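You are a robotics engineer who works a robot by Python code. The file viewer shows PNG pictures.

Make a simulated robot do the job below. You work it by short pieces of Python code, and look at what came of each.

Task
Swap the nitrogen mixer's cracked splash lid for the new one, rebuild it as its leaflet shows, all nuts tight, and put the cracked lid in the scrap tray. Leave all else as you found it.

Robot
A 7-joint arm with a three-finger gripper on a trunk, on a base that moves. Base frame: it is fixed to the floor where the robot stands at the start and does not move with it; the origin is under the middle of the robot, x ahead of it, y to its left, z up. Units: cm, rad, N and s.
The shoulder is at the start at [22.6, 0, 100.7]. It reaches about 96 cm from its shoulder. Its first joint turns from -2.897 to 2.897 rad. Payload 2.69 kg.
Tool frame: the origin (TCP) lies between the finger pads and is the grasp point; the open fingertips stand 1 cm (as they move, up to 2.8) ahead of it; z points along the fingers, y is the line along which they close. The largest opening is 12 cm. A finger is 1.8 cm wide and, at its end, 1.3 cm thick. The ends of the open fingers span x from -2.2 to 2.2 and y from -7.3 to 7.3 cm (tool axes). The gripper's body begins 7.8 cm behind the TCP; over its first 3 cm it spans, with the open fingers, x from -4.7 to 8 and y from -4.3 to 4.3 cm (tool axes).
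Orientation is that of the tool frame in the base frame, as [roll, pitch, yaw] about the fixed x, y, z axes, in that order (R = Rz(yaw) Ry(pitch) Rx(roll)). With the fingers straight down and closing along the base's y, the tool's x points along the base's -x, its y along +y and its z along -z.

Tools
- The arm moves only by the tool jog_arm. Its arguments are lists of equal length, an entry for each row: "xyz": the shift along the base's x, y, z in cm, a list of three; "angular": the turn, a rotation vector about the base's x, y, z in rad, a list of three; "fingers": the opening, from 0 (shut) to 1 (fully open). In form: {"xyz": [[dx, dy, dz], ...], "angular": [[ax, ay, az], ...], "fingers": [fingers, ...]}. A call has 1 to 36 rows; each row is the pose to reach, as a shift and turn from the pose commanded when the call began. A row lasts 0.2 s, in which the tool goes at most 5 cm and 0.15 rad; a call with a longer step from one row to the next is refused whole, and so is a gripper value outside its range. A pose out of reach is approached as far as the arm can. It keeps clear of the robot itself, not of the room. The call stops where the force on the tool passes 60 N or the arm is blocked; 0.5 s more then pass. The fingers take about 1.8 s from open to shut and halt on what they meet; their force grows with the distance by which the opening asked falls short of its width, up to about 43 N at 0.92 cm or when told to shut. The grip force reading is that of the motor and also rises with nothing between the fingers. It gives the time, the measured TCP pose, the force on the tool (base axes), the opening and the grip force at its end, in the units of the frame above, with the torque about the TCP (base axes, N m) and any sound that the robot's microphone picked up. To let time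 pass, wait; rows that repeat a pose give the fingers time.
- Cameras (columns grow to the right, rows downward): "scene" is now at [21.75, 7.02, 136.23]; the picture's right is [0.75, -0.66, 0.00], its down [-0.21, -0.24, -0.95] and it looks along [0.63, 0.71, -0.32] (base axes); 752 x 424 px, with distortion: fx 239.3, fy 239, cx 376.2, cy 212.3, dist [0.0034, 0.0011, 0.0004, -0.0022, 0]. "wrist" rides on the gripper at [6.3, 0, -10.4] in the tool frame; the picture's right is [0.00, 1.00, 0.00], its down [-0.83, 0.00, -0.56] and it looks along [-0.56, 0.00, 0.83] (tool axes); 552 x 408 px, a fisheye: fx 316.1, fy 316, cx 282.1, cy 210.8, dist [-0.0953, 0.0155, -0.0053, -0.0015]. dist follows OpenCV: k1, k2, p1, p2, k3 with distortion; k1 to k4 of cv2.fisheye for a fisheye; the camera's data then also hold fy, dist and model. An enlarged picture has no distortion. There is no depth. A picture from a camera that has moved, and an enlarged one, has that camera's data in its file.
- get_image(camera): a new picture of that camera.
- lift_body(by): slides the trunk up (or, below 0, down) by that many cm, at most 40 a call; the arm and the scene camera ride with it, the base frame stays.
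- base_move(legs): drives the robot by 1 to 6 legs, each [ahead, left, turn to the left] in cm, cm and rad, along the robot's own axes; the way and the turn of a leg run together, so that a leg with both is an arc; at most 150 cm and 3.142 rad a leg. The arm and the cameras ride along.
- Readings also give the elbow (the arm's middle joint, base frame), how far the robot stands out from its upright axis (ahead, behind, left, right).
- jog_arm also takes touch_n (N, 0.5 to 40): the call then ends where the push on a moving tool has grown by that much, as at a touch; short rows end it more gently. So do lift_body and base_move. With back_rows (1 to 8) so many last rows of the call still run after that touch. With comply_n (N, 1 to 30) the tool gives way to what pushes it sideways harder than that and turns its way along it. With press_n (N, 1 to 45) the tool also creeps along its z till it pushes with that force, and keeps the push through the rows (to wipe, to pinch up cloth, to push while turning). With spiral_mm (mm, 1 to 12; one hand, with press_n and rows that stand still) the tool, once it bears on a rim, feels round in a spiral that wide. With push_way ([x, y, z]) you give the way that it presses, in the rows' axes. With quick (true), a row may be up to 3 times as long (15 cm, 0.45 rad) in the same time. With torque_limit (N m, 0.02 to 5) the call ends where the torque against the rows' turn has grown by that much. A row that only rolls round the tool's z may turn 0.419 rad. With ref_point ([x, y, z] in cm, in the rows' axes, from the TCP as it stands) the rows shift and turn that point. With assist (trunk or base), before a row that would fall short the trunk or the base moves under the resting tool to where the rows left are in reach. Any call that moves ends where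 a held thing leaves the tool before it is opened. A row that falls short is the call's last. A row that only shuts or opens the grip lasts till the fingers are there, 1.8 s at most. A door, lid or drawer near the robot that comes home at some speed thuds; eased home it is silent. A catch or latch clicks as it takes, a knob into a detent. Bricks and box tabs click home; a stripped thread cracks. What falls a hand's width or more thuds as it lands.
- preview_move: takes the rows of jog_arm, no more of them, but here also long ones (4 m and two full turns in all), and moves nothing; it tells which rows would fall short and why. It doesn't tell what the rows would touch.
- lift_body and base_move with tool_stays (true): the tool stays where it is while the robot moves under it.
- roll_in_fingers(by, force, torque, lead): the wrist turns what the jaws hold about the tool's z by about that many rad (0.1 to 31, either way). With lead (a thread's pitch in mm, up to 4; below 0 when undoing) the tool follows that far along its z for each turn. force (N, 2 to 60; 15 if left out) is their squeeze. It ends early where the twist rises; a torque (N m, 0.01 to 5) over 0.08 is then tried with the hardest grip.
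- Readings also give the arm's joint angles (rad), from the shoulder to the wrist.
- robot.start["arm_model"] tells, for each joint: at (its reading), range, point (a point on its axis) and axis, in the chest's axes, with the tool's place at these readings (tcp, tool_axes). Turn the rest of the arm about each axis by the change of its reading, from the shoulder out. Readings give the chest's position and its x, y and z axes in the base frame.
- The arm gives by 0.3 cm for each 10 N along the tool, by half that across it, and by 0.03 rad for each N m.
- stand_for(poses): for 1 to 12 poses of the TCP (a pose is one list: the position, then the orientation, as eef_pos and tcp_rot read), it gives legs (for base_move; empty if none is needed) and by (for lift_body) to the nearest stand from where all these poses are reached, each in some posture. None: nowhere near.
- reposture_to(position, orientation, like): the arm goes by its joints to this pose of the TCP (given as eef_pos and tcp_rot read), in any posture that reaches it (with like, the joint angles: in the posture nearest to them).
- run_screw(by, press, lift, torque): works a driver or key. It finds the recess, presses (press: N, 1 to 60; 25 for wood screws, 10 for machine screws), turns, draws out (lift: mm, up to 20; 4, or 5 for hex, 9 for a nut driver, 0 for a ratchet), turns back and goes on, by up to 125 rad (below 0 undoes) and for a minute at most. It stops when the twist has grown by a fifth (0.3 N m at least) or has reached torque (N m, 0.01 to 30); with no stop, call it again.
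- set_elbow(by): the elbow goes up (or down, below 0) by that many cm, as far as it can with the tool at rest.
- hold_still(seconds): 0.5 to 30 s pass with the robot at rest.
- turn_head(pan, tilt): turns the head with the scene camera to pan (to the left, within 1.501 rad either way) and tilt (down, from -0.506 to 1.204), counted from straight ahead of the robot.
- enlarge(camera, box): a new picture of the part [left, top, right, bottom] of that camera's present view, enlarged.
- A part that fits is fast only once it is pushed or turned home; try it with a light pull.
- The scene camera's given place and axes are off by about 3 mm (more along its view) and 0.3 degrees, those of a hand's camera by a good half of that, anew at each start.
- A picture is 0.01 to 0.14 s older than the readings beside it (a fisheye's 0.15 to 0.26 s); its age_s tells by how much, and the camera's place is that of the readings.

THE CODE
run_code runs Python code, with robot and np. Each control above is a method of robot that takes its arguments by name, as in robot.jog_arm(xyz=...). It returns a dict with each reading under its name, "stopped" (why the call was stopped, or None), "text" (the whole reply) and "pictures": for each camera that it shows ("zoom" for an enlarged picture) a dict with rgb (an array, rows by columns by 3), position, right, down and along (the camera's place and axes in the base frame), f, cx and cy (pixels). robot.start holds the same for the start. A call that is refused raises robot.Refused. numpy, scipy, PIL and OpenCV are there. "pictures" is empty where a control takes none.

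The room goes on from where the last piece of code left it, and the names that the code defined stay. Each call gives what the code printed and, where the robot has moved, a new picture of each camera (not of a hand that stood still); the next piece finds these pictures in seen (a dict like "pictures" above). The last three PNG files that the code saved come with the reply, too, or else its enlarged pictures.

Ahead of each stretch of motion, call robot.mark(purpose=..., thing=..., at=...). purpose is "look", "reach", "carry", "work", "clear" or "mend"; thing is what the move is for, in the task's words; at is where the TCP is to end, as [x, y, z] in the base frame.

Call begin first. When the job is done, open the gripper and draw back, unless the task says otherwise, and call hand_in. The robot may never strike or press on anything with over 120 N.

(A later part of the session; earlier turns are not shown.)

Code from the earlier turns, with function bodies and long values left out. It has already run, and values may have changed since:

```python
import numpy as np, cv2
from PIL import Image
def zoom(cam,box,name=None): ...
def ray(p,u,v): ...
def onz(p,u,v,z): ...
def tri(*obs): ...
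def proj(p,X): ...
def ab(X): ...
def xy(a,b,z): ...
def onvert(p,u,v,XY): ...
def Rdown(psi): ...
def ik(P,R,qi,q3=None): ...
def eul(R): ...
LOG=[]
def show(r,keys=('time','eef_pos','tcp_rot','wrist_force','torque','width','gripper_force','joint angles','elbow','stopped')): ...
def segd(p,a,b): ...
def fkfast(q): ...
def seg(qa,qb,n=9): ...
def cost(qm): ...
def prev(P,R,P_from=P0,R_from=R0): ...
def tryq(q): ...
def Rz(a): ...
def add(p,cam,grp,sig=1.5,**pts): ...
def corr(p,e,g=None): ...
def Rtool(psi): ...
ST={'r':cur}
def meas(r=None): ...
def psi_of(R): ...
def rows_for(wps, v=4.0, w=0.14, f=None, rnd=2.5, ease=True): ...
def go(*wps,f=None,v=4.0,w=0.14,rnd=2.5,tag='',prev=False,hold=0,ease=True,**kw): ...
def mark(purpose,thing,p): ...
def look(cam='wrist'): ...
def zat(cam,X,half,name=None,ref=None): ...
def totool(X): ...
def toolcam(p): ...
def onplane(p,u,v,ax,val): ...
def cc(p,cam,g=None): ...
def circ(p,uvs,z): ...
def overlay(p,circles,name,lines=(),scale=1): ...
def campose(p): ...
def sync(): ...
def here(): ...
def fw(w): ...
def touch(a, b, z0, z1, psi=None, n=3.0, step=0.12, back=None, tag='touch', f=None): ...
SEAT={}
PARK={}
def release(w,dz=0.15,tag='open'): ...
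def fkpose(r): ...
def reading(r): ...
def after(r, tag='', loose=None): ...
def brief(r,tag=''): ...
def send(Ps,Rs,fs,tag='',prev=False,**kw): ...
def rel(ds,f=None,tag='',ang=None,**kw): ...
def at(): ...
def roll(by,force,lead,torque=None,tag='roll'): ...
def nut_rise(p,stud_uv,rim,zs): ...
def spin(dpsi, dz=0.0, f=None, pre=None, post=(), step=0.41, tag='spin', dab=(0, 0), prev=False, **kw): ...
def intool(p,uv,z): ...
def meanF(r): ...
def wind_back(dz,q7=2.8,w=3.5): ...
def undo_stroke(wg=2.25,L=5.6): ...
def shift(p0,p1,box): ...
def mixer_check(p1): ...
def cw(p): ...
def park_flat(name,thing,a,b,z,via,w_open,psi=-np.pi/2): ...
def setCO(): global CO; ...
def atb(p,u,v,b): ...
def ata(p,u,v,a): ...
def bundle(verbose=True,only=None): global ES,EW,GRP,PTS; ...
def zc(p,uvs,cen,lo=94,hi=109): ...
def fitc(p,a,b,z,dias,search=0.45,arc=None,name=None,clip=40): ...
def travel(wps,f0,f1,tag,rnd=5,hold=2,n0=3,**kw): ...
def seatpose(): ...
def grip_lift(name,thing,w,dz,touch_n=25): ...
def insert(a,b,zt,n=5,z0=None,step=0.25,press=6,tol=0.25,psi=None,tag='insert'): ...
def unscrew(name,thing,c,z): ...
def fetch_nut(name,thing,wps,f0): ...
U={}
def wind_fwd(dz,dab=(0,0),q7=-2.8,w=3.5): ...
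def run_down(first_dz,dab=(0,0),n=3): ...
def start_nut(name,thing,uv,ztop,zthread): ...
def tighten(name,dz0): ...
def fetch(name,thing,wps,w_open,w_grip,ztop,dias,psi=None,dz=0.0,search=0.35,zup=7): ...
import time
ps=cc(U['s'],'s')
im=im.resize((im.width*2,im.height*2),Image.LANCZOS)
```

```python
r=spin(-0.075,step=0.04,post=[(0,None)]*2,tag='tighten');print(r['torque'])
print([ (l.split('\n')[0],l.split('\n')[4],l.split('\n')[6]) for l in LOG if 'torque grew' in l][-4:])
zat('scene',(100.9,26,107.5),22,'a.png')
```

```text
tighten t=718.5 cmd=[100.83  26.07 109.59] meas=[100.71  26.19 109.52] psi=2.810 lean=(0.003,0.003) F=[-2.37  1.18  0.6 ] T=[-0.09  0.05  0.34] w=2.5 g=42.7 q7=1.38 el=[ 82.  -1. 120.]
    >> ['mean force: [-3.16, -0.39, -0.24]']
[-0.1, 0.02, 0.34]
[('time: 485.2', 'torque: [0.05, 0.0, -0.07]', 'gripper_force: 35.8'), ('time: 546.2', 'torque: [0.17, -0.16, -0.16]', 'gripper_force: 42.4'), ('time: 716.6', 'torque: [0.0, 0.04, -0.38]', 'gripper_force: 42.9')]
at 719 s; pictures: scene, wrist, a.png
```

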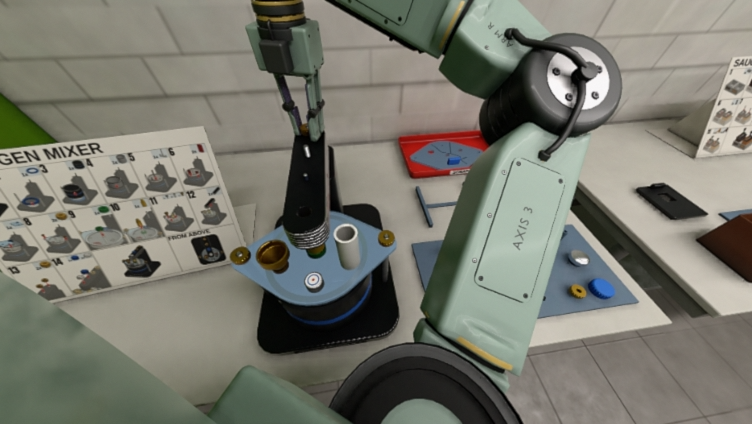

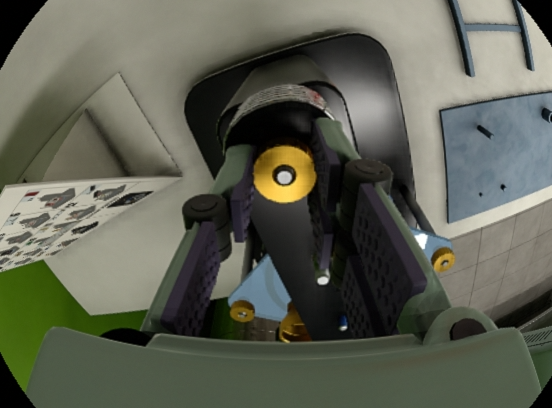

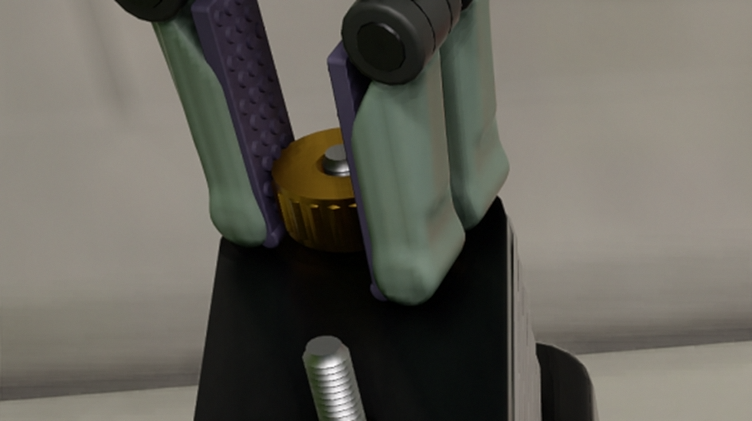

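```python
import re
def g(l,k):
    m=re.search(r'(?m)^'+k+r': (.*)$',l);return m.group(1) if m else None
for l in LOG:
    try:
        t=float(g(l,'time'));T=eval(g(l,'torque'))
    except Exception: continue
    if abs(T[2])>0.12 or 'torque grew' in l or 484<t<492 or 545<t<552:
        print(t,np.round(ab(np.array(eval(g(l,'eef_pos')))),2),T,g(l,'wrist_force'),g(l,'width'),g(l,'gripper_force'),eval(g(l,'joint angles'))[6],g(l,'tcp_rot'),'STOP' if 'stopped' in l else '')
```

```text
485.2 [ 81.48  37.51 100.08] [0.05, 0.0, -0.07] [0.4, 1.4, -0.5] 2.52 35.8 1.339 [3.14, -0.003, 0.706] STOP
485.7 [ 81.49  37.51 100.08] [-0.03, -0.02, 0.1] [0.0, 0.3, 0.3] 2.52 35.6 1.354 [3.14, -0.003, 0.686] 
486.2 [ 81.49  37.51 100.08] [0.06, -0.05, 0.15] [0.0, -0.2, -0.9] 2.52 35.3 1.381 [3.139, -0.003, 0.654] 
486.8 [ 81.49  37.51 100.08] [-0.05, -0.01, 0.21] [0.9, 0.1, 0.3] 2.52 35.8 1.422 [3.14, -0.004, 0.606] 
487.4 [ 81.49  37.5  100.08] [0.01, -0.01, 0.19] [0.8, 0.1, 0.4] 2.52 35.6 1.487 [3.14, -0.004, 0.553] 
488.0 [ 81.5   37.51 100.08] [0.0, -0.03, 0.32] [0.5, 1.2, -0.5] 2.52 35.6 1.524 [3.139, -0.004, 0.509] 
488.4 [ 81.51  37.5  100.08] [-0.12, 0.0, 0.29] [1.3, -0.5, -0.2] 2.52 35.6 1.58 [3.139, -0.005, 0.465] 
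488.9 [ 81.52  37.49 100.07] [-0.23, -0.07, 0.35] [0.5, 1.1, 0.2] 2.46 35.9 1.618 [3.138, -0.005, 0.417] 
489.4 [81.5  37.66 99.99] [0.0, -0.07, 0.41] [0.3, -0.8, 0.2] 2.46 35.9 1.662 [3.14, -0.003, 0.366] 
490.7 [81.52 37.62 99.99] [-0.08, -0.05, 0.62] [3.1, -0.6, 0.6] 2.52 36.7 1.857 [3.139, -0.007, 0.184] 
491.7 [ 81.41  37.54 100.04] [-0.01, -0.01, -0.03] [-0.5, 1.0, 0.1] 3.69 0.1 1.874 [3.139, -0.006, 0.162] 
546.2 [ 81.44  14.32 100.16] [0.17, -0.16, -0.16] [-0.5, 0.4, -0.4] 2.49 42.4 1.798 [-3.141, -0.006, -0.477] STOP
547.3 [ 81.44  14.3  100.15] [-0.02, -0.04, 0.59] [3.4, -3.2, 0.1] 2.49 42.9 1.89 [3.139, -0.01, -0.561] 
548.5 [ 81.45  14.28 100.15] [-0.01, -0.04, 0.03] [0.3, -0.6, 1.2] 3.71 0.0 1.888 [3.137, -0.01, -0.564] 
551.8 [88.01 -9.46 83.86] [0.0, 0.01, 0.0] [0.6, 0.5, 0.4] 4.16 0.1 0.358 [-3.138, 0.0, 0.272] 
716.6 [100.84  25.96 109.64] [0.0, 0.04, -0.38] [-0.3, -0.1, 0.4] 2.5 42.9 1.206 [-3.137, -0.002, 0.097] STOP
717.6 [100.79  25.99 109.61] [0.08, 0.02, 0.24] [-1.4, 0.4, -0.9] 2.5 42.4 1.288 [-3.135, -0.003, 0.009] 
718.5 [100.67  26.09 109.54] [-0.1, 0.02, 0.34] [-2.6, 0.5, 0.6] 2.5 42.7 1.384 [-3.138, -0.002, -0.062]
at 719 s; pictures: none, as the robot has not moved
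```

```python
r=spin(-0.24,step=0.06,post=[(0,None)]*2,tag='tighten');print(r['torque'])
```

```text
tighten t=719.8 cmd=[100.84  26.07 109.58] meas=[100.85  26.13 109.53] psi=2.571 lean=(0.001,0.006) F=[-0.29  2.68  0.4 ] T=[ 0.02 -0.01  0.31] w=2.5 g=43.3 q7=1.60 el=[ 81.  -1. 120.]
    >> ['mean force: [0.07, 3.6, 0.53]']
[0.02, 0.0, 0.31]
at 720 s; pictures: scene, wrist
```

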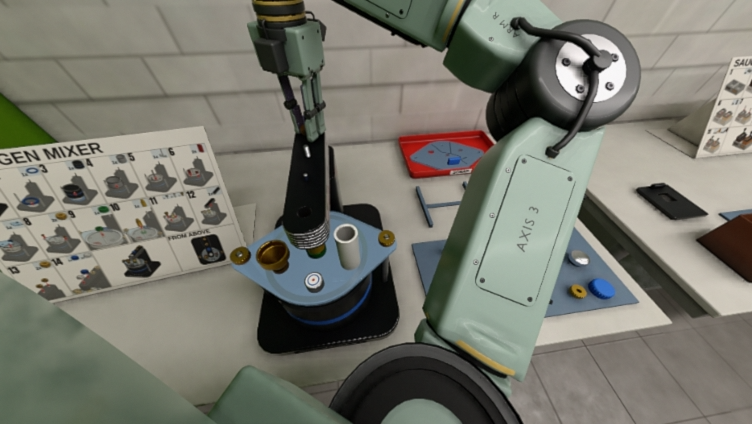

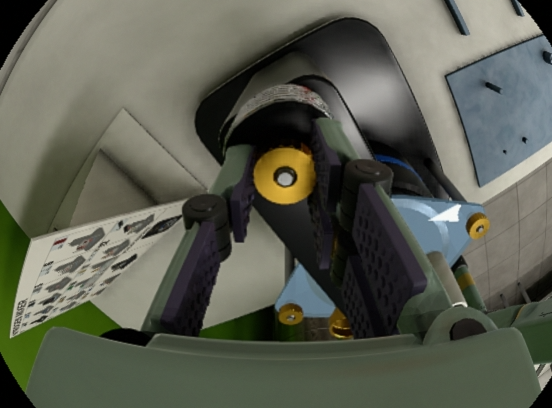

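```python
A0=np.array(Image.open('a.png').convert('RGB'))
z1=zat('scene',(100.9,26,107.5),22,'b.png');A1=z1['rgb']
def crop(A): return Image.fromarray(np.clip(A[110:270,255:420].astype(float)*1.6,0,255).astype(np.uint8)).resize((660,640),Image.LANCZOS)
im=Image.new('RGB',(1320,640));im.paste(crop(A0),(0,0));im.paste(crop(A1),(660,0));im.save('c.png')
U['w1']=zat('wrist',here()-[0,0,1.5],50,'a.png')
```

```text
at 720 s; pictures: b.png, c.png, a.png
```

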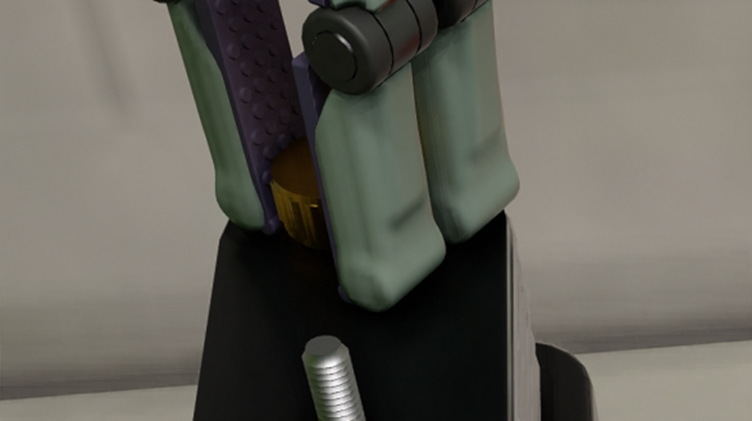

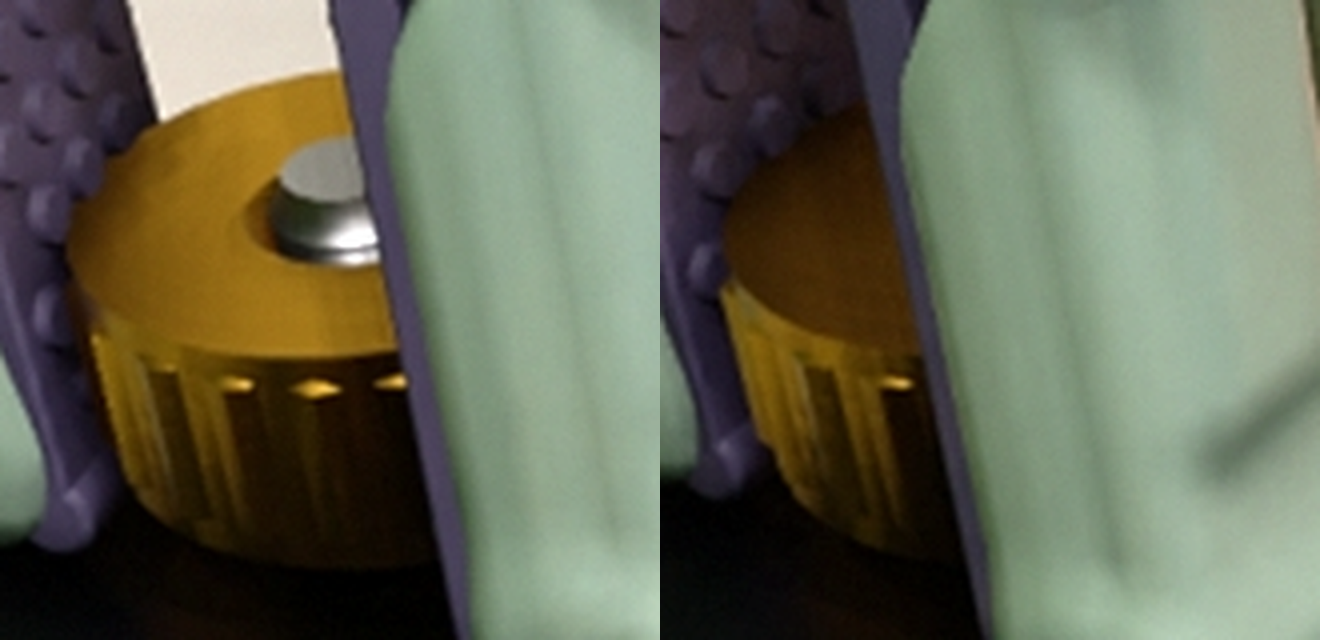

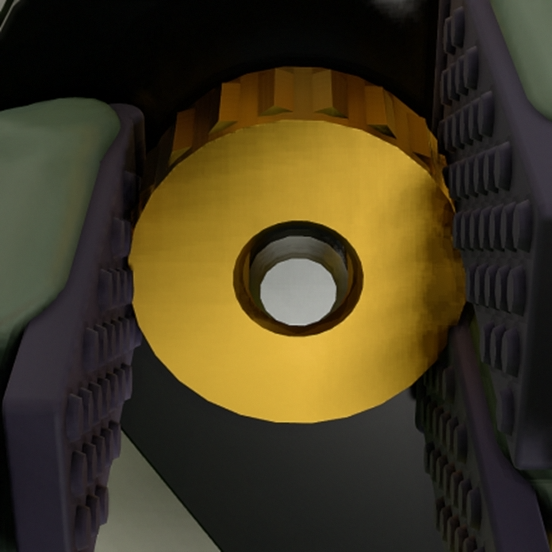

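```python
n=0
for l in LOG:
    try:
        t=float(g(l,'time'));T=eval(g(l,'torque'));P_=ab(np.array(eval(g(l,'eef_pos'))))
    except Exception: continue
    if t<200 and P_[0]>93 and P_[2]<111.5 and abs(P_[1]-26)<1:
        print(t,np.round(P_,2),T,g(l,'width'),g(l,'gripper_force'),eval(g(l,'joint angles'))[6],l.split('\n')[-1][:120] if not l.split('\n')[-1].startswith('head') else '')
```

```text
59.2 [ 94.33  26.22 109.71] [0.03, 0.0, 0.01] 3.7 0.0 -0.96 
90.2 [ 94.34  26.06 109.76] [-0.01, -0.01, 0.01] 3.78 0.1 -0.881 strokes: 4
92.3 [ 94.36  26.05 109.78] [0.02, 0.0, 0.02] 3.78 0.1 2.147 
93.2 [ 94.32  26.07 109.73] [-0.01, -0.01, 0.01] 3.78 0.1 2.78 
97.1 [ 94.36  25.88 109.82] [-0.02, -0.02, -0.04] 2.52 8.3 -2.698 
98.0 [ 94.36  25.89 109.82] [-0.06, 0.01, -0.01] 2.52 8.0 -2.695 
102.3 [ 94.29  25.94 109.73] [0.01, 0.02, -0.03] 3.49 0.1 2.667 
106.3 [ 94.44  25.91 109.99] [-0.02, 0.02, 0.0] 2.54 8.1 -2.805 
110.5 [ 94.3   25.92 109.93] [0.04, 0.0, 0.01] 3.5 0.0 2.686 
114.5 [ 94.39  25.93 110.05] [-0.04, 0.02, 0.02] 2.53 9.0 -2.801 
118.6 [ 94.26  26.06 109.85] [-0.02, -0.02, -0.02] 3.48 0.0 2.681 
122.5 [ 94.33  25.92 110.24] [0.0, -0.01, -0.01] 2.48 7.6 -2.791 
139.1 [101.03  26.36 109.52] [0.0, 0.0, 0.0] 3.73 0.1 2.803 
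139.6 [100.84  25.91 109.58] [-0.03, 0.01, 0.02] 2.53 11.4 2.791 
141.1 [100.87  25.94 109.59] [0.01, 0.04, 0.03] 2.53 41.2 2.25 
143.9 [100.87  25.91 109.76] [-0.1, -0.02, -0.03] 2.53 11.1 -2.601 
147.9 [100.85  25.99 109.66] [0.01, -0.04, 0.03] 3.57 0.0 2.698 
151.8 [100.98  26.01 109.73] [0.0, 0.0, -0.02] 2.51 9.7 -2.709 
155.5 [100.95  26.12 109.86] [-0.01, 0.01, -0.02] 3.48 0.0 2.726 
159.4 [100.98  26.08 109.91] [0.0, -0.02, -0.02] 2.54 8.5 -2.7 
163.0 [100.98  25.92 109.95] [0.02, 0.0, 0.01] 3.46 0.1 2.721 
166.9 [100.9   25.91 110.04] [-0.06, 0.0, 0.0] 2.51 8.7 -2.7 
170.6 [100.86  25.96 110.07] [0.02, 0.03, -0.01] 3.47 0.2 2.719 
174.8 [100.94  26.12 110.39] [-0.02, -0.02, 0.02] 2.51 8.9 -2.705
at 720 s; pictures: none, as the robot has not moved
```

```python
r=spin(-0.36,step=0.04,torque_limit=0.22,tag='tighten',dab=(0.0,0.04));print(r['torque'])
U['w2']=zat('wrist',here()-[0,0,1.5],50,'a.png')
```

```text
tighten t=721.9 cmd=[100.84  26.08 109.55] meas=[100.88  25.87 109.44] psi=2.211 lean=(0.005,-0.004) F=[ 2.36 -2.32 -0.9 ] T=[-0.06 -0.04  0.29] w=2.5 g=42.9 q7=1.95 el=[ 80.  -1. 120.]
[-0.05, -0.06, 0.29]
at 722 s; pictures: scene, wrist, a.png
```

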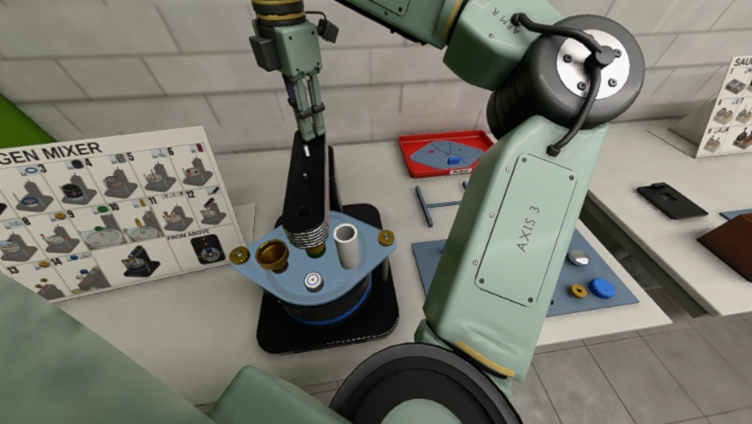

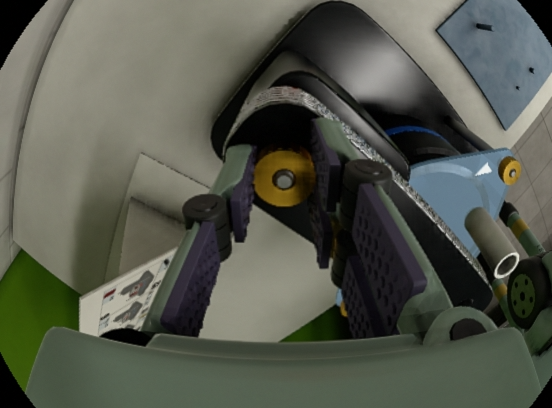

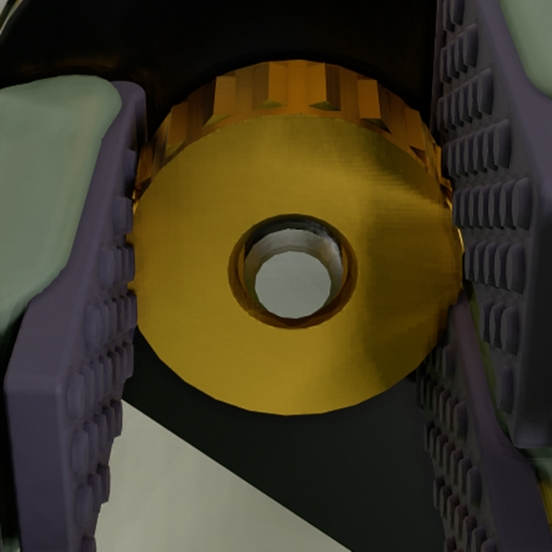

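```python
def knurl(p,z,r=1.38):
    q=corr(p,EW)
    c=fitc(q,100.86,26.03,108.15,[2.72,1.03],search=0.4)
    cam=ab(q['position']);a0=np.arctan2(cam[1]-c[1],cam[0]-c[0])
    th_=a0+np.linspace(-0.9,0.9,600);rows=[]
    for zz in np.linspace(108.2,107.1,120):
        uv=proj(q,np.array([xy(c[0]+r*np.cos(t),c[1]+r*np.sin(t),zz) for t in th_]))
        rows.append(cv2.remap(q['rgb'],uv[:,0].astype(np.float32)[None],uv[:,1].astype(np.float32)[None],cv2.INTER_LINEAR)[0])
    return a0,np.array(rows)
import cv2
a1,K1=knurl(U['w1'],0);a2,K2=knurl(U['w2'],0);print(a1,a2,a1-a2)
Image.fromarray(np.clip(np.vstack([K1,K2]).astype(float)*2,0,255).astype(np.uint8)).resize((1200,480),Image.LANCZOS).save('a.png')
def ph(K):
    s=np.abs(np.gradient(K[30:90].astype(float).mean((0,2))));s=K[30:90].astype(float).mean((0,2));s=s-cv2.GaussianBlur(s[None],(0,0),60)[0]
    t=np.linspace(-0.9,0.9,600);return [(n,round(abs((s*np.hanning(600)*np.exp(-1j*n*t)).sum())),round(np.angle((s*np.hanning(600)*np.exp(-1j*n*t)).sum())/n,3)) for n in (16,18,20,22,24)]
print(ph(K1));print(ph(K2))
```

```text
fit [100.78  25.99] score 6.13 off map [-0.08 -0.04]
fit [100.84  25.99] score 5.78 off map [-0.02 -0.04]
-0.5591118056269191 -0.9172327980173824 0.35812099239046336
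[(16, 1263, np.float64(0.05)), (18, 663, np.float64(0.024)), (20, 285, np.float64(-0.081)), (22, 740, np.float64(-0.112)), (24, 841, np.float64(-0.113))]
[(16, 1774, np.float64(0.045)), (18, 1186, np.float64(0.04)), (20, 127, np.float64(0.073)), (22, 807, np.float64(-0.121)), (24, 1043, np.float64(-0.111))]
at 722 s; pictures: a.png
```

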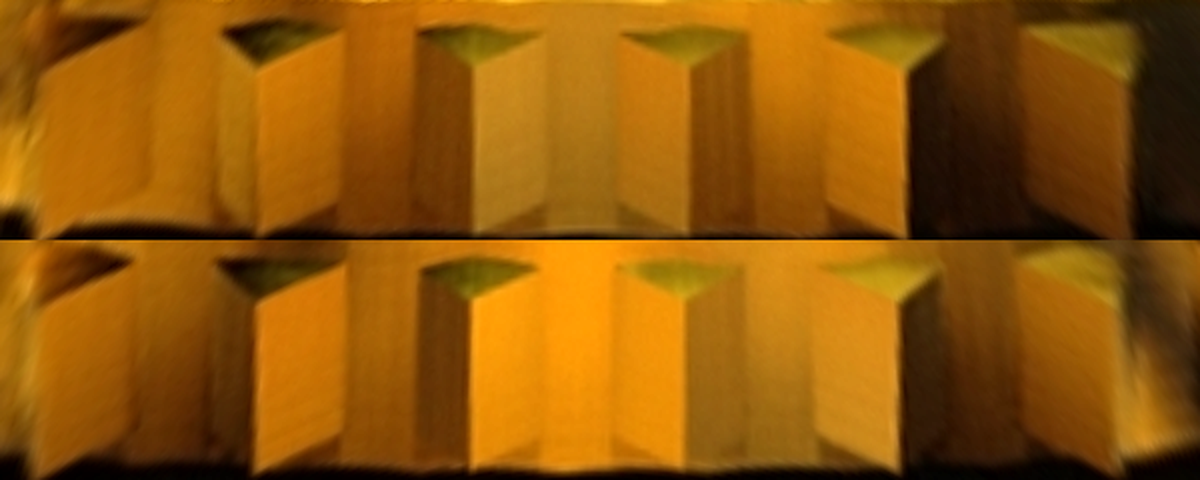

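```python
time.sleep(0.3)
U['w3']=zat('wrist',here()-[0,0,1.5],50,'b.png')
a3,K3=knurl(U['w3'],0);print(a1,a3,a1-a3)
Image.fromarray(np.clip(np.vstack([K1,K2,K3]).astype(float)*2,0,255).astype(np.uint8)).resize((1200,720),Image.LANCZOS).save('a.png')
```

```text
fit [100.84  25.99] score 5.78 off map [-0.02 -0.04]
-0.5591118056269191 -0.9172327980173824 0.35812099239046336
at 722 s; pictures: b.png, a.png
```

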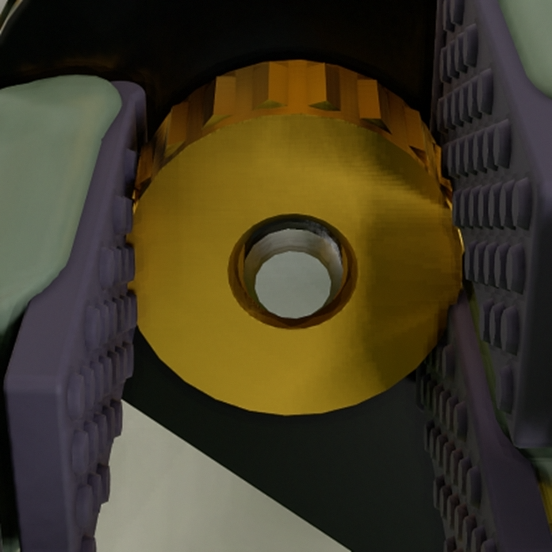

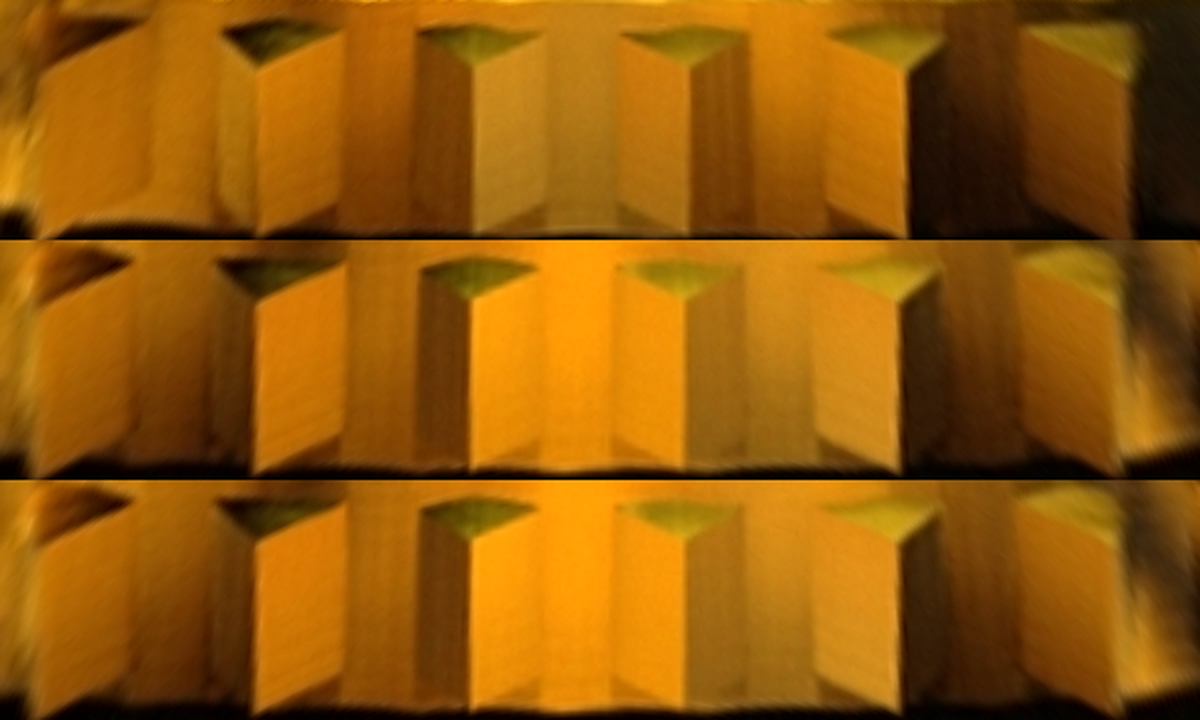

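```python
def edge(p,vs,lo,hi):
    q=corr(p,EW);G=p['rgb'].astype(float).mean(2);pts=[]
    for v in vs:
        row=cv2.GaussianBlur(G,(0,0),1.0)[v];d=row[lo:hi-1]-row[lo+1:hi];i=np.argmax(d);pts.append(ab(onz(q,lo+i+0.5,v,106.65))[:2])
    pts=np.array(pts);c=pts.mean(0);u=np.linalg.svd(pts-c)[2][0];u=u*np.sign(u[0]);return np.arctan2(u[1],u[0]),c
print(edge(U['w1'],range(450,548,4),125,260),edge(U['w2'],range(420,548,4),135,380))
```

```text
(np.float64(-0.0005911848222867226), array([98.72, 28.68])) (np.float64(-0.03973943412298971), array([99.33, 28.7 ]))
at 722 s; pictures: none, as the robot has not moved
```

```python
h=here();mark('clear','arm nut',(h[0],h[1],113))
rel([[0,0,0]]*2,f=fw(3.7),tag='open')
U['w4']=zat('wrist',here()-[0,0,1.5],50,'b.png')
a4,K4=knurl(U['w4'],0);print(a1,a4,a1-a4)
Image.fromarray(np.clip(np.vstack([K1,K2,K4]).astype(float)*2,0,255).astype(np.uint8)).resize((1200,720),Image.LANCZOS).save('a.png')
```

```text
open t=722.6 cmd=[100.84  26.08 109.57] meas=[100.83  26.08 109.65] psi=2.197 lean=(0.007,-0.002) F=[0.15 0.17 0.  ] T=[0.02 0.   0.01] w=3.68 g=0.1 q7=1.96 el=[ 80.  -1. 121.]
    >> ['mean force: [0.88, -0.72, -0.66]']
fit [100.87  25.98] score 6.24 off map [ 0.01 -0.05]
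-0.5591118056269191 -0.9377348590169635 0.37862305339004443
at 723 s; pictures: scene, wrist, b.png, a.png
```

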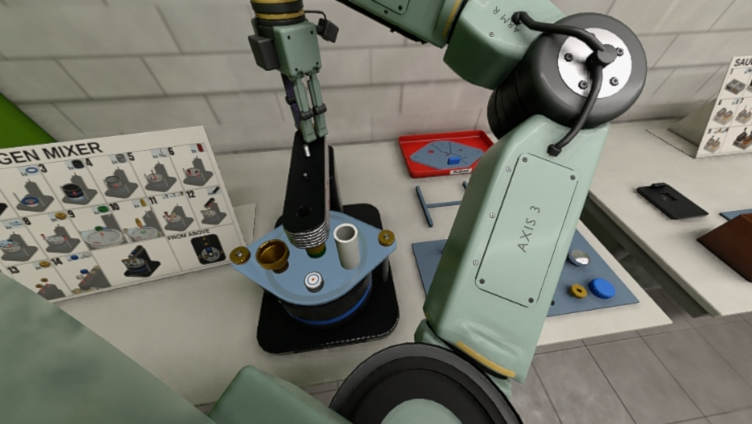

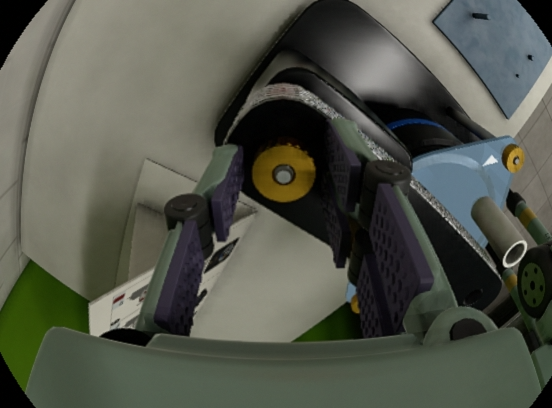

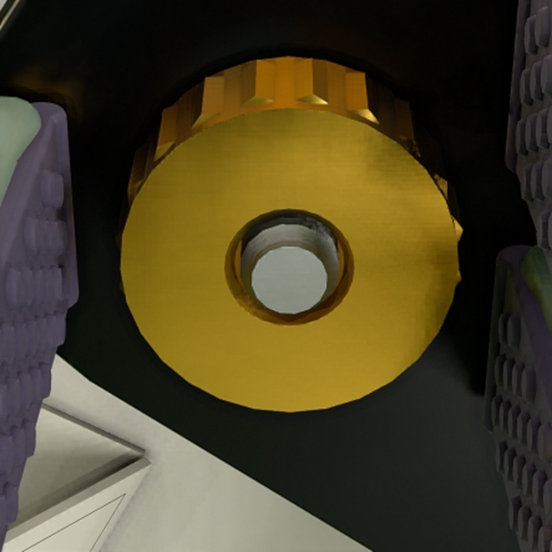

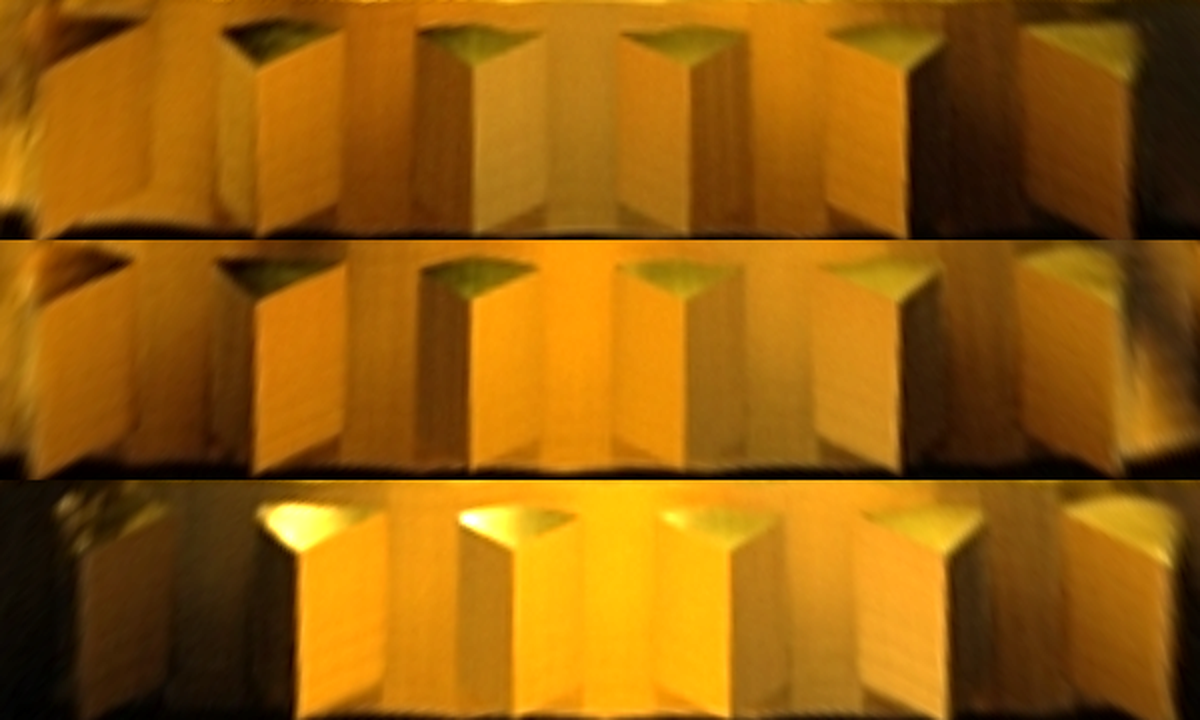

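```python
h=here();P=PARK['nF'][0]
wps=[((h[0],h[1],113.2),None),((90,8,112),-2.9)]
W=wps+[((P[0],P[1],90),-np.pi/2),((P[0],P[1],83.85),None)]
go(*W,prev=True,rnd=3)
Ps,Rs=rows_for(W,rnd=3)
print([(np.round(ab(p),1).tolist(),round(psi_of(R),2)) for p,R in zip(Ps,Rs)])
```

```text
 24 rows: every row is in reach
[([100.8, 26.1, 110.8], 2.19), ([100.5, 25.5, 112.9], 2.22), ([99.3, 23.5, 113.0], 2.36), ([98.0, 21.3, 112.9], 2.5), ([96.7, 19.2, 112.7], 2.64), ([95.5, 17.1, 112.6], 2.78), ([94.2, 15.0, 112.5], 2.92), ([92.9, 12.9, 112.3], 3.06), ([91.6, 10.7, 112.2], -3.08), ([90.4, 8.5, 111.9], -2.94), ([88.8, 5.6, 110.4], -2.81), ([87.3, 2.5, 108.4], -2.68), ([85.7, -0.6, 106.4], -2.56), ([84.2, -3.6, 104.3], -2.44), ([82.7, -6.7, 102.3], -2.32), ([81.1, -9.8, 100.3], -2.19), ([79.6, -12.8, 98.3], -2.07), ([78.1, -15.9, 96.3], -1.95), ([76.6, -19.0, 94.3], -1.83), ([75.0, -22.1, 92.2], -1.71), ([73.7, -24.8, 89.7], -1.57), ([73.4, -25.5, 86.7], -1.57), ([73.4, -25.5, 84.8], -1.57), ([73.4, -25.5, 83.8], -1.57)]
at 723 s; pictures: scene, wrist
```

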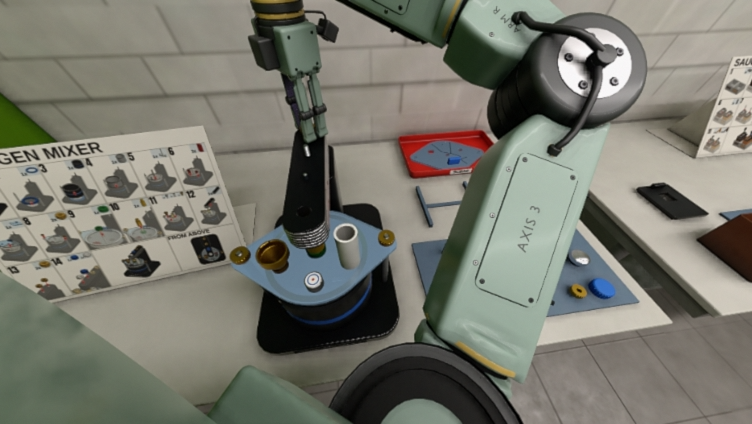

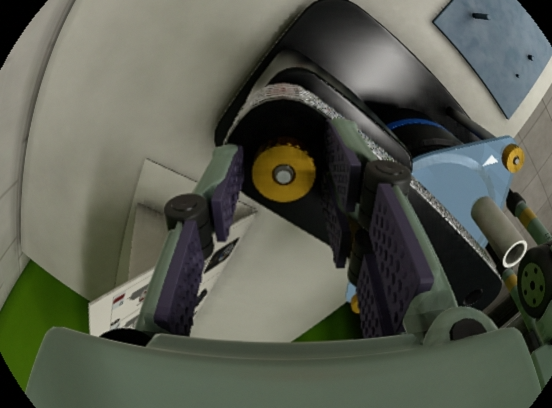

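```python
wps=[((h[0],h[1],114.0),None),((90,8,112),-2.9)]
fetch_nut('nF','arm nut',wps,ST['f'])
h=here();S=SEAT['nF'][0]
wps=[((h[0],h[1],91),None),((88,8,113),-0.05),((S[0],S[1],114.8),0.92)]
go(*wps,prev=True,rnd=5,hold=2)
Ps,Rs=rows_for(wps,rnd=5)
print([np.round(ab(p),1).tolist() for p in Ps])
```

```text
at nut t=728.1 cmd=[ 73.34 -25.51  83.86] meas=[ 73.3  -25.68  83.91] psi=-1.568 lean=(-0.003,-0.001) F=[ 0.   -0.73 -0.1 ] T=[ 0.03 -0.04 -0.01] w=3.68 g=0.0 q7=-1.79 el=[ 39. -14. 105.]
    >> ['mean force: [0.5, -0.29, -0.24]']
fit [ 73.4  -25.43] score 6.32 off map [0.05 0.05]
grip t=729.0 cmd=[ 73.4  -25.42  83.87] meas=[ 73.38 -25.39  83.92] psi=-1.568 lean=(-0.004,-0.001) F=[ 0.05  0.19 -0.1 ] T=[ 0.01 -0.02  0.02] w=2.53 g=16.3 q7=-1.78 el=[ 39. -14. 106.]
    >> ['mean force: [-0.17, 0.38, -0.16]']
 24 rows: every row is in reach
[[73.4, -25.4, 85.2], [73.4, -25.4, 87.8], [73.9, -24.2, 91.2], [75.0, -21.7, 93.4], [76.3, -18.7, 95.4], [77.6, -15.7, 97.4], [79.0, -12.7, 99.4], [80.3, -9.7, 101.3], [81.6, -6.7, 103.3], [82.9, -3.7, 105.3], [84.2, -0.7, 107.3], [85.5, 2.3, 109.2], [86.8, 5.3, 111.2], [88.0, 8.2, 112.6], [89.0, 10.8, 113.2], [89.9, 13.3, 113.5], [90.8, 15.8, 113.8], [91.6, 18.3, 114.0], [92.5, 20.9, 114.3], [93.4, 23.4, 114.5], [94.0, 25.0, 114.7], [94.3, 26.0, 114.8]]
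at 729 s; pictures: scene, wrist, a.png
```

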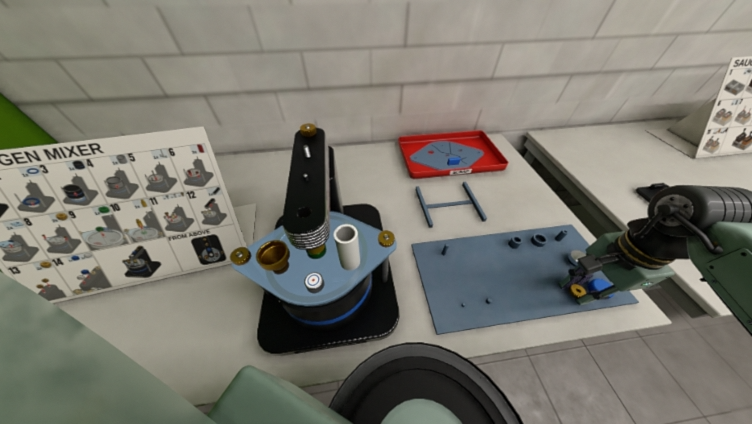

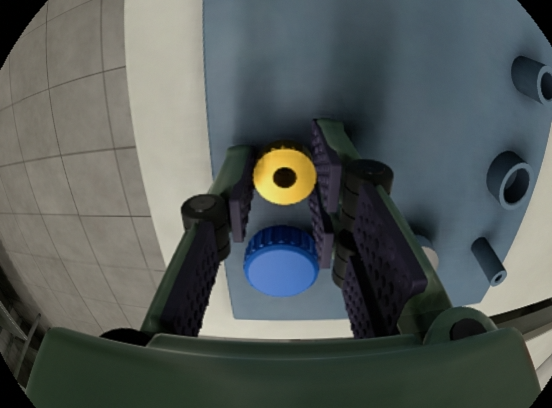

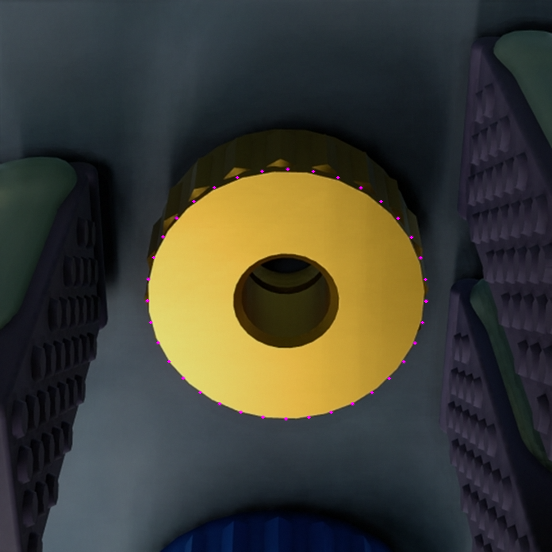

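```python
mark('carry','arm nut',(S[0],S[1],110.1))
travel(wps,ST['f'],ST['f'],'over stud',rnd=5,hold=2)
U['z']=zat('wrist',here()-[0,0,3.5],60,'b.png')
print(proj(cw(U['z']),xy(S[0],S[1],108.3)))
```

```text
over stud t=733.9 cmd=[ 94.31  25.95 114.81] meas=[ 94.27  25.95 114.86] psi=0.920 lean=(0.001,-0.002) F=[ 0.07 -0.12 -1.1 ] T=[ 0.01 -0.02  0.02] w=2.53 g=15.3 q7=-2.89 el=[ 80.  -2. 121.]
    >> ['mean force: [0.33, 0.82, -0.83]']
[[283.45 186.64]]
at 734 s; pictures: scene, wrist, b.png
```

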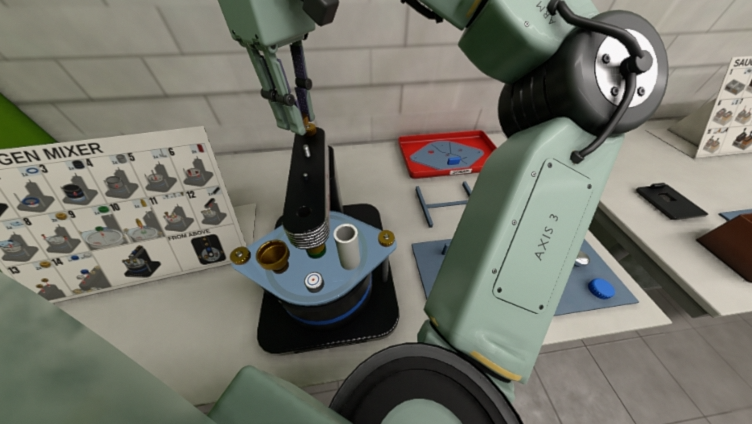

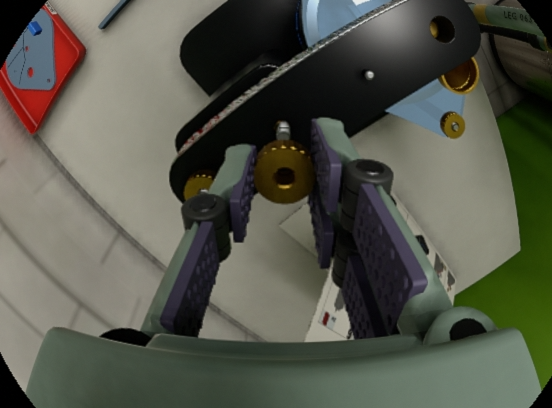

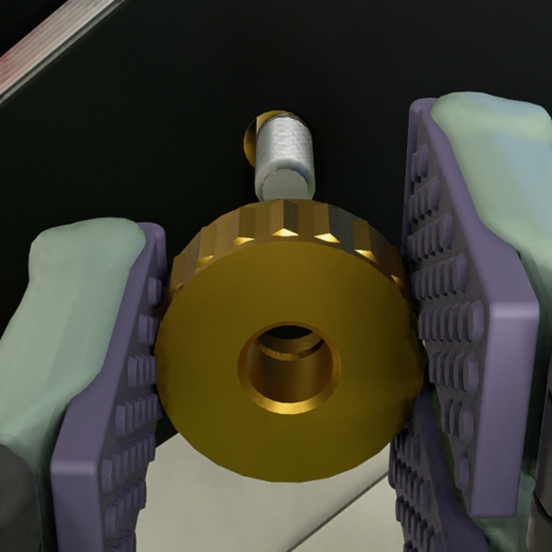

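```python
SEAT['nF']=(np.array([94.31,26.0,110.31]),SEAT['nF'][1])
print(start_nut('nF','arm nut',(285.5,191.5),108.3,110.1))
```

```text
fit [94.29 25.99] score 5.32 off map [-0.02  0.04]
vision [94.35 25.98] map [94.31 26.  ]
touch t=736.8 cmd=[ 94.33  26.01 111.26] meas=[ 94.31  26.04 111.26] psi=0.920 lean=(-0.001,-0.002) F=[ 0.19 -1.92 -1.4 ] T=[-0.05  0.    0.02] w=2.53 g=16.0 q7=-2.84 el=[ 80.  -3. 119.]
    >> ['stopped in row 12: the force on the tool changed by as much as was asked']
settle t=738.7 cmd=[ 94.29  25.98 110.08] meas=[ 94.28  25.92 110.16] psi=0.919 lean=(-0.000,-0.004) F=[ 0.39 -3.43  2.8 ] T=[-0.04  0.04  0.05] w=2.53 g=15.5 q7=-2.83 el=[ 81.  -4. 118.]
    >> ['mean force: [0.33, -1.42, -0.14]']
screw t=742.0 cmd=[ 94.33  25.99 109.94] meas=[ 94.43  26.   109.97] psi=1.751 lean=(0.001,0.000) F=[ 3.33 -0.72  2.3 ] T=[0.   0.   0.01] w=2.53 g=14.8 q7=2.55 el=[ 78.  -4. 120.]
    >> ['mean force: [3.08, -0.95, 2.73]']
pull t=742.9 cmd=[ 94.32  25.99 110.25] meas=[ 94.34  26.   109.94] psi=1.754 lean=(-0.001,-0.002) F=[ 2.85 -1.32 -8.4 ] T=[-0.02 -0.06 -0.02] w=2.53 g=14.6 q7=2.54 el=[ 78.  -3. 121.]
    >> ['mean force: [1.29, -0.94, -7.04]']
-7.039999999999999
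at 743 s; pictures: scene, wrist
```

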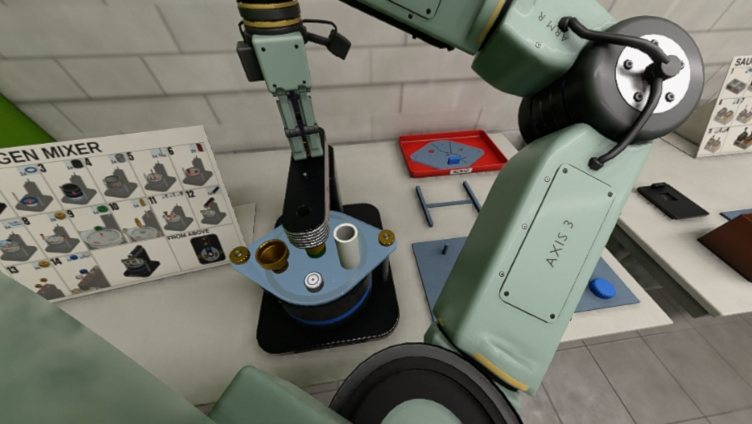

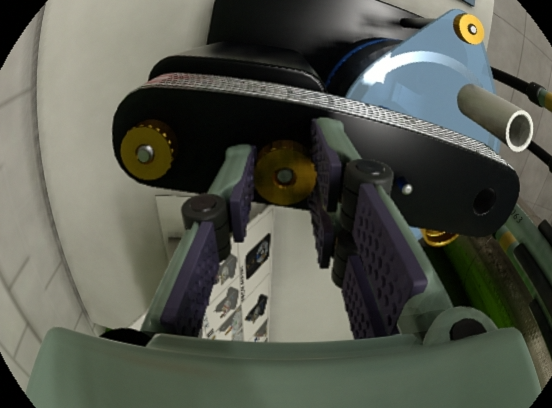

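```python
mark('work','arm nut',(94.33,26.0,109.65))
d=np.array([94.33,26.0])-here()[:2]
early=run_down(-0.17,tuple(d));print('early',early)
wind_fwd(0);p0=psi_of(ST['R'])
r=spin(-3.0,dz=-0.05,pre=fw(0.5),step=0.3,torque_limit=0.3,tag='seat')
if not r['stopped']:
    r=spin(-2.45,dz=-0.04,step=0.08,torque_limit=0.45,tag='seat')
print('turned',(p0-psi_of(ST['R']))%(2*np.pi),r['torque'])
```

```text
back t=747.5 cmd=[ 94.33  26.   110.08] meas=[ 94.35  25.99 110.1 ] psi=0.822 lean=(-0.002,0.004) F=[-0.05 -0.92  0.7 ] T=[-0.01  0.02 -0.01] w=3.54 g=0.0 q7=-2.70 el=[ 82.  -3. 117.]
screw t=751.4 cmd=[ 94.34  26.01 109.96] meas=[ 94.34  26.04 109.93] psi=1.603 lean=(-0.002,-0.001) F=[-0.25  0.59  0.5 ] T=[-0.01 -0.08  0.02] w=2.54 g=10.4 q7=2.69 el=[ 78.  -3. 121.]
back t=755.0 cmd=[ 94.32  26.01 109.96] meas=[ 94.28  26.   109.96] psi=0.814 lean=(-0.002,-0.001) F=[0.3  0.33 0.7 ] T=[-0.02 -0.04 -0.01] w=3.46 g=0.1 q7=-2.69 el=[ 82.  -3. 116.]
screw t=758.8 cmd=[ 94.33  26.   109.84] meas=[ 94.37  25.95 109.81] psi=1.593 lean=(-0.004,0.003) F=[-0.4 -0.3  0.8] T=[-0.   -0.01 -0.03] w=2.54 g=7.8 q7=2.70 el=[ 78.  -4. 121.]
back t=762.5 cmd=[ 94.33  26.   109.86] meas=[ 94.29  26.01 109.91] psi=0.815 lean=(-0.004,0.002) F=[-0.58 -0.98 -0.3 ] T=[-0.02  0.04  0.  ] w=3.48 g=0.0 q7=-2.69 el=[ 82.  -3. 116.]
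screw t=766.1 cmd=[ 94.33  26.   109.72] meas=[ 94.32  26.03 109.6 ] psi=1.594 lean=(-0.001,0.002) F=[-0.66 -0.13  0.4 ] T=[0.02 0.01 0.03] w=2.49 g=7.7 q7=2.70 el=[ 78.  -4. 121.]
early False
back t=769.8 cmd=[ 94.33  26.03 109.71] meas=[ 94.34  26.14 109.63] psi=0.814 lean=(-0.003,-0.002) F=[-0.24  0.27  0.3 ] T=[-0.05 -0.02 -0.01] w=3.46 g=0.1 q7=-2.69 el=[ 82.  -3. 116.]
seat t=773.1 cmd=[ 94.33  26.03 109.65] meas=[ 94.33  26.12 109.64] psi=-2.186 lean=(-0.000,0.002) F=[ 0.92  2.55 -0.1 ] T=[ 0.21 -0.06  0.03] w=2.5 g=42.5 q7=0.23 el=[ 79.  -4. 120.]
seat t=776.0 cmd=[ 94.33  26.05 109.66] meas=[ 94.34  26.09 109.66] psi=-2.890 lean=(0.001,-0.000) F=[-0.7   0.09  0.1 ] T=[ 0.04  0.04 -0.27] w=2.53 g=42.6 q7=0.94 el=[ 79.  -4. 119.]
    >> ['stopped in row 10: the torque grew by the amount asked; the commanded pose is now the measured one']
turned 3.7049004853979204 [0.03, 0.05, -0.27]
at 776 s; pictures: scene, wrist
```

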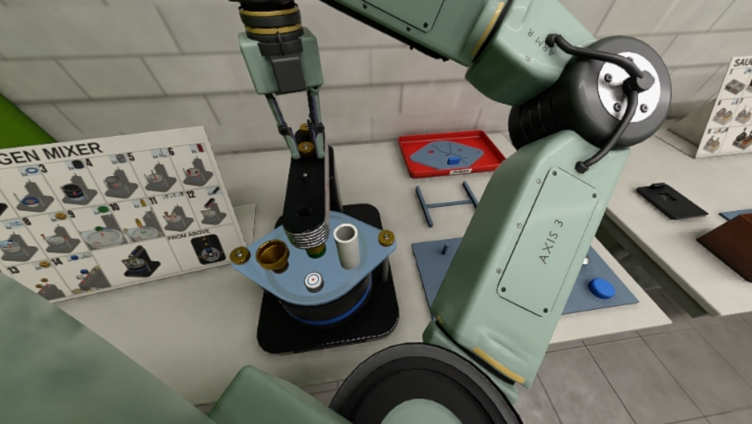

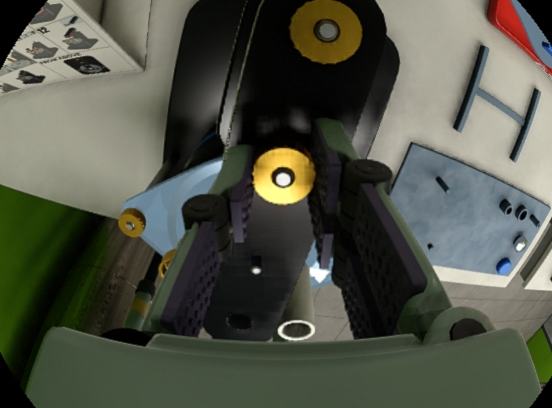

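```python
def knurl(p,c0,r=1.38):
    q=corr(p,EW)
    c=fitc(q,c0[0],c0[1],108.15,[2.72,1.03],search=0.4)
    cam=ab(q['position']);a0=np.arctan2(cam[1]-c[1],cam[0]-c[0])
    th_=a0+np.linspace(-0.9,0.9,600);rows=[]
    for zz in np.linspace(108.2,107.1,120):
        uv=proj(q,np.array([xy(c[0]+r*np.cos(t),c[1]+r*np.sin(t),zz) for t in th_]))
        rows.append(cv2.remap(q['rgb'],uv[:,0].astype(np.float32)[None],uv[:,1].astype(np.float32)[None],cv2.INTER_LINEAR)[0])
    return a0,np.array(rows)
b1,L1=knurl(zat('wrist',here()-[0,0,1.5],50),(94.33,26.0))
r=spin(-0.16,step=0.04,post=[(0,None)]*2,tag='tighten');print(r['torque'])
b2,L2=knurl(zat('wrist',here()-[0,0,1.5],50),(94.33,26.0));print(b1-b2,(b1-b2)/1.8*1200)
Image.fromarray(np.clip(np.vstack([L1,L2]).astype(float)*2,0,255).astype(np.uint8)).resize((1200,480),Image.LANCZOS).save('a.png')
```

```text
fit [94.22 26.17] score 6.13 off map [-0.11  0.17]
tighten t=777.7 cmd=[ 94.34  26.05 109.65] meas=[ 94.36  26.04 109.63] psi=-3.022 lean=(0.004,-0.001) F=[0.3  1.06 0.9 ] T=[-0.11  0.01  0.51] w=2.53 g=42.3 q7=1.05 el=[ 79.  -4. 120.]
    >> ['mean force: [-0.02, -0.37, -0.07]']
[-0.11, -0.02, 0.51]
fit [94.29 26.08] score 6.09 off map [-0.04  0.08]
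0.12839887242501288 85.59924828334192
at 778 s; pictures: scene, wrist, a.png
```

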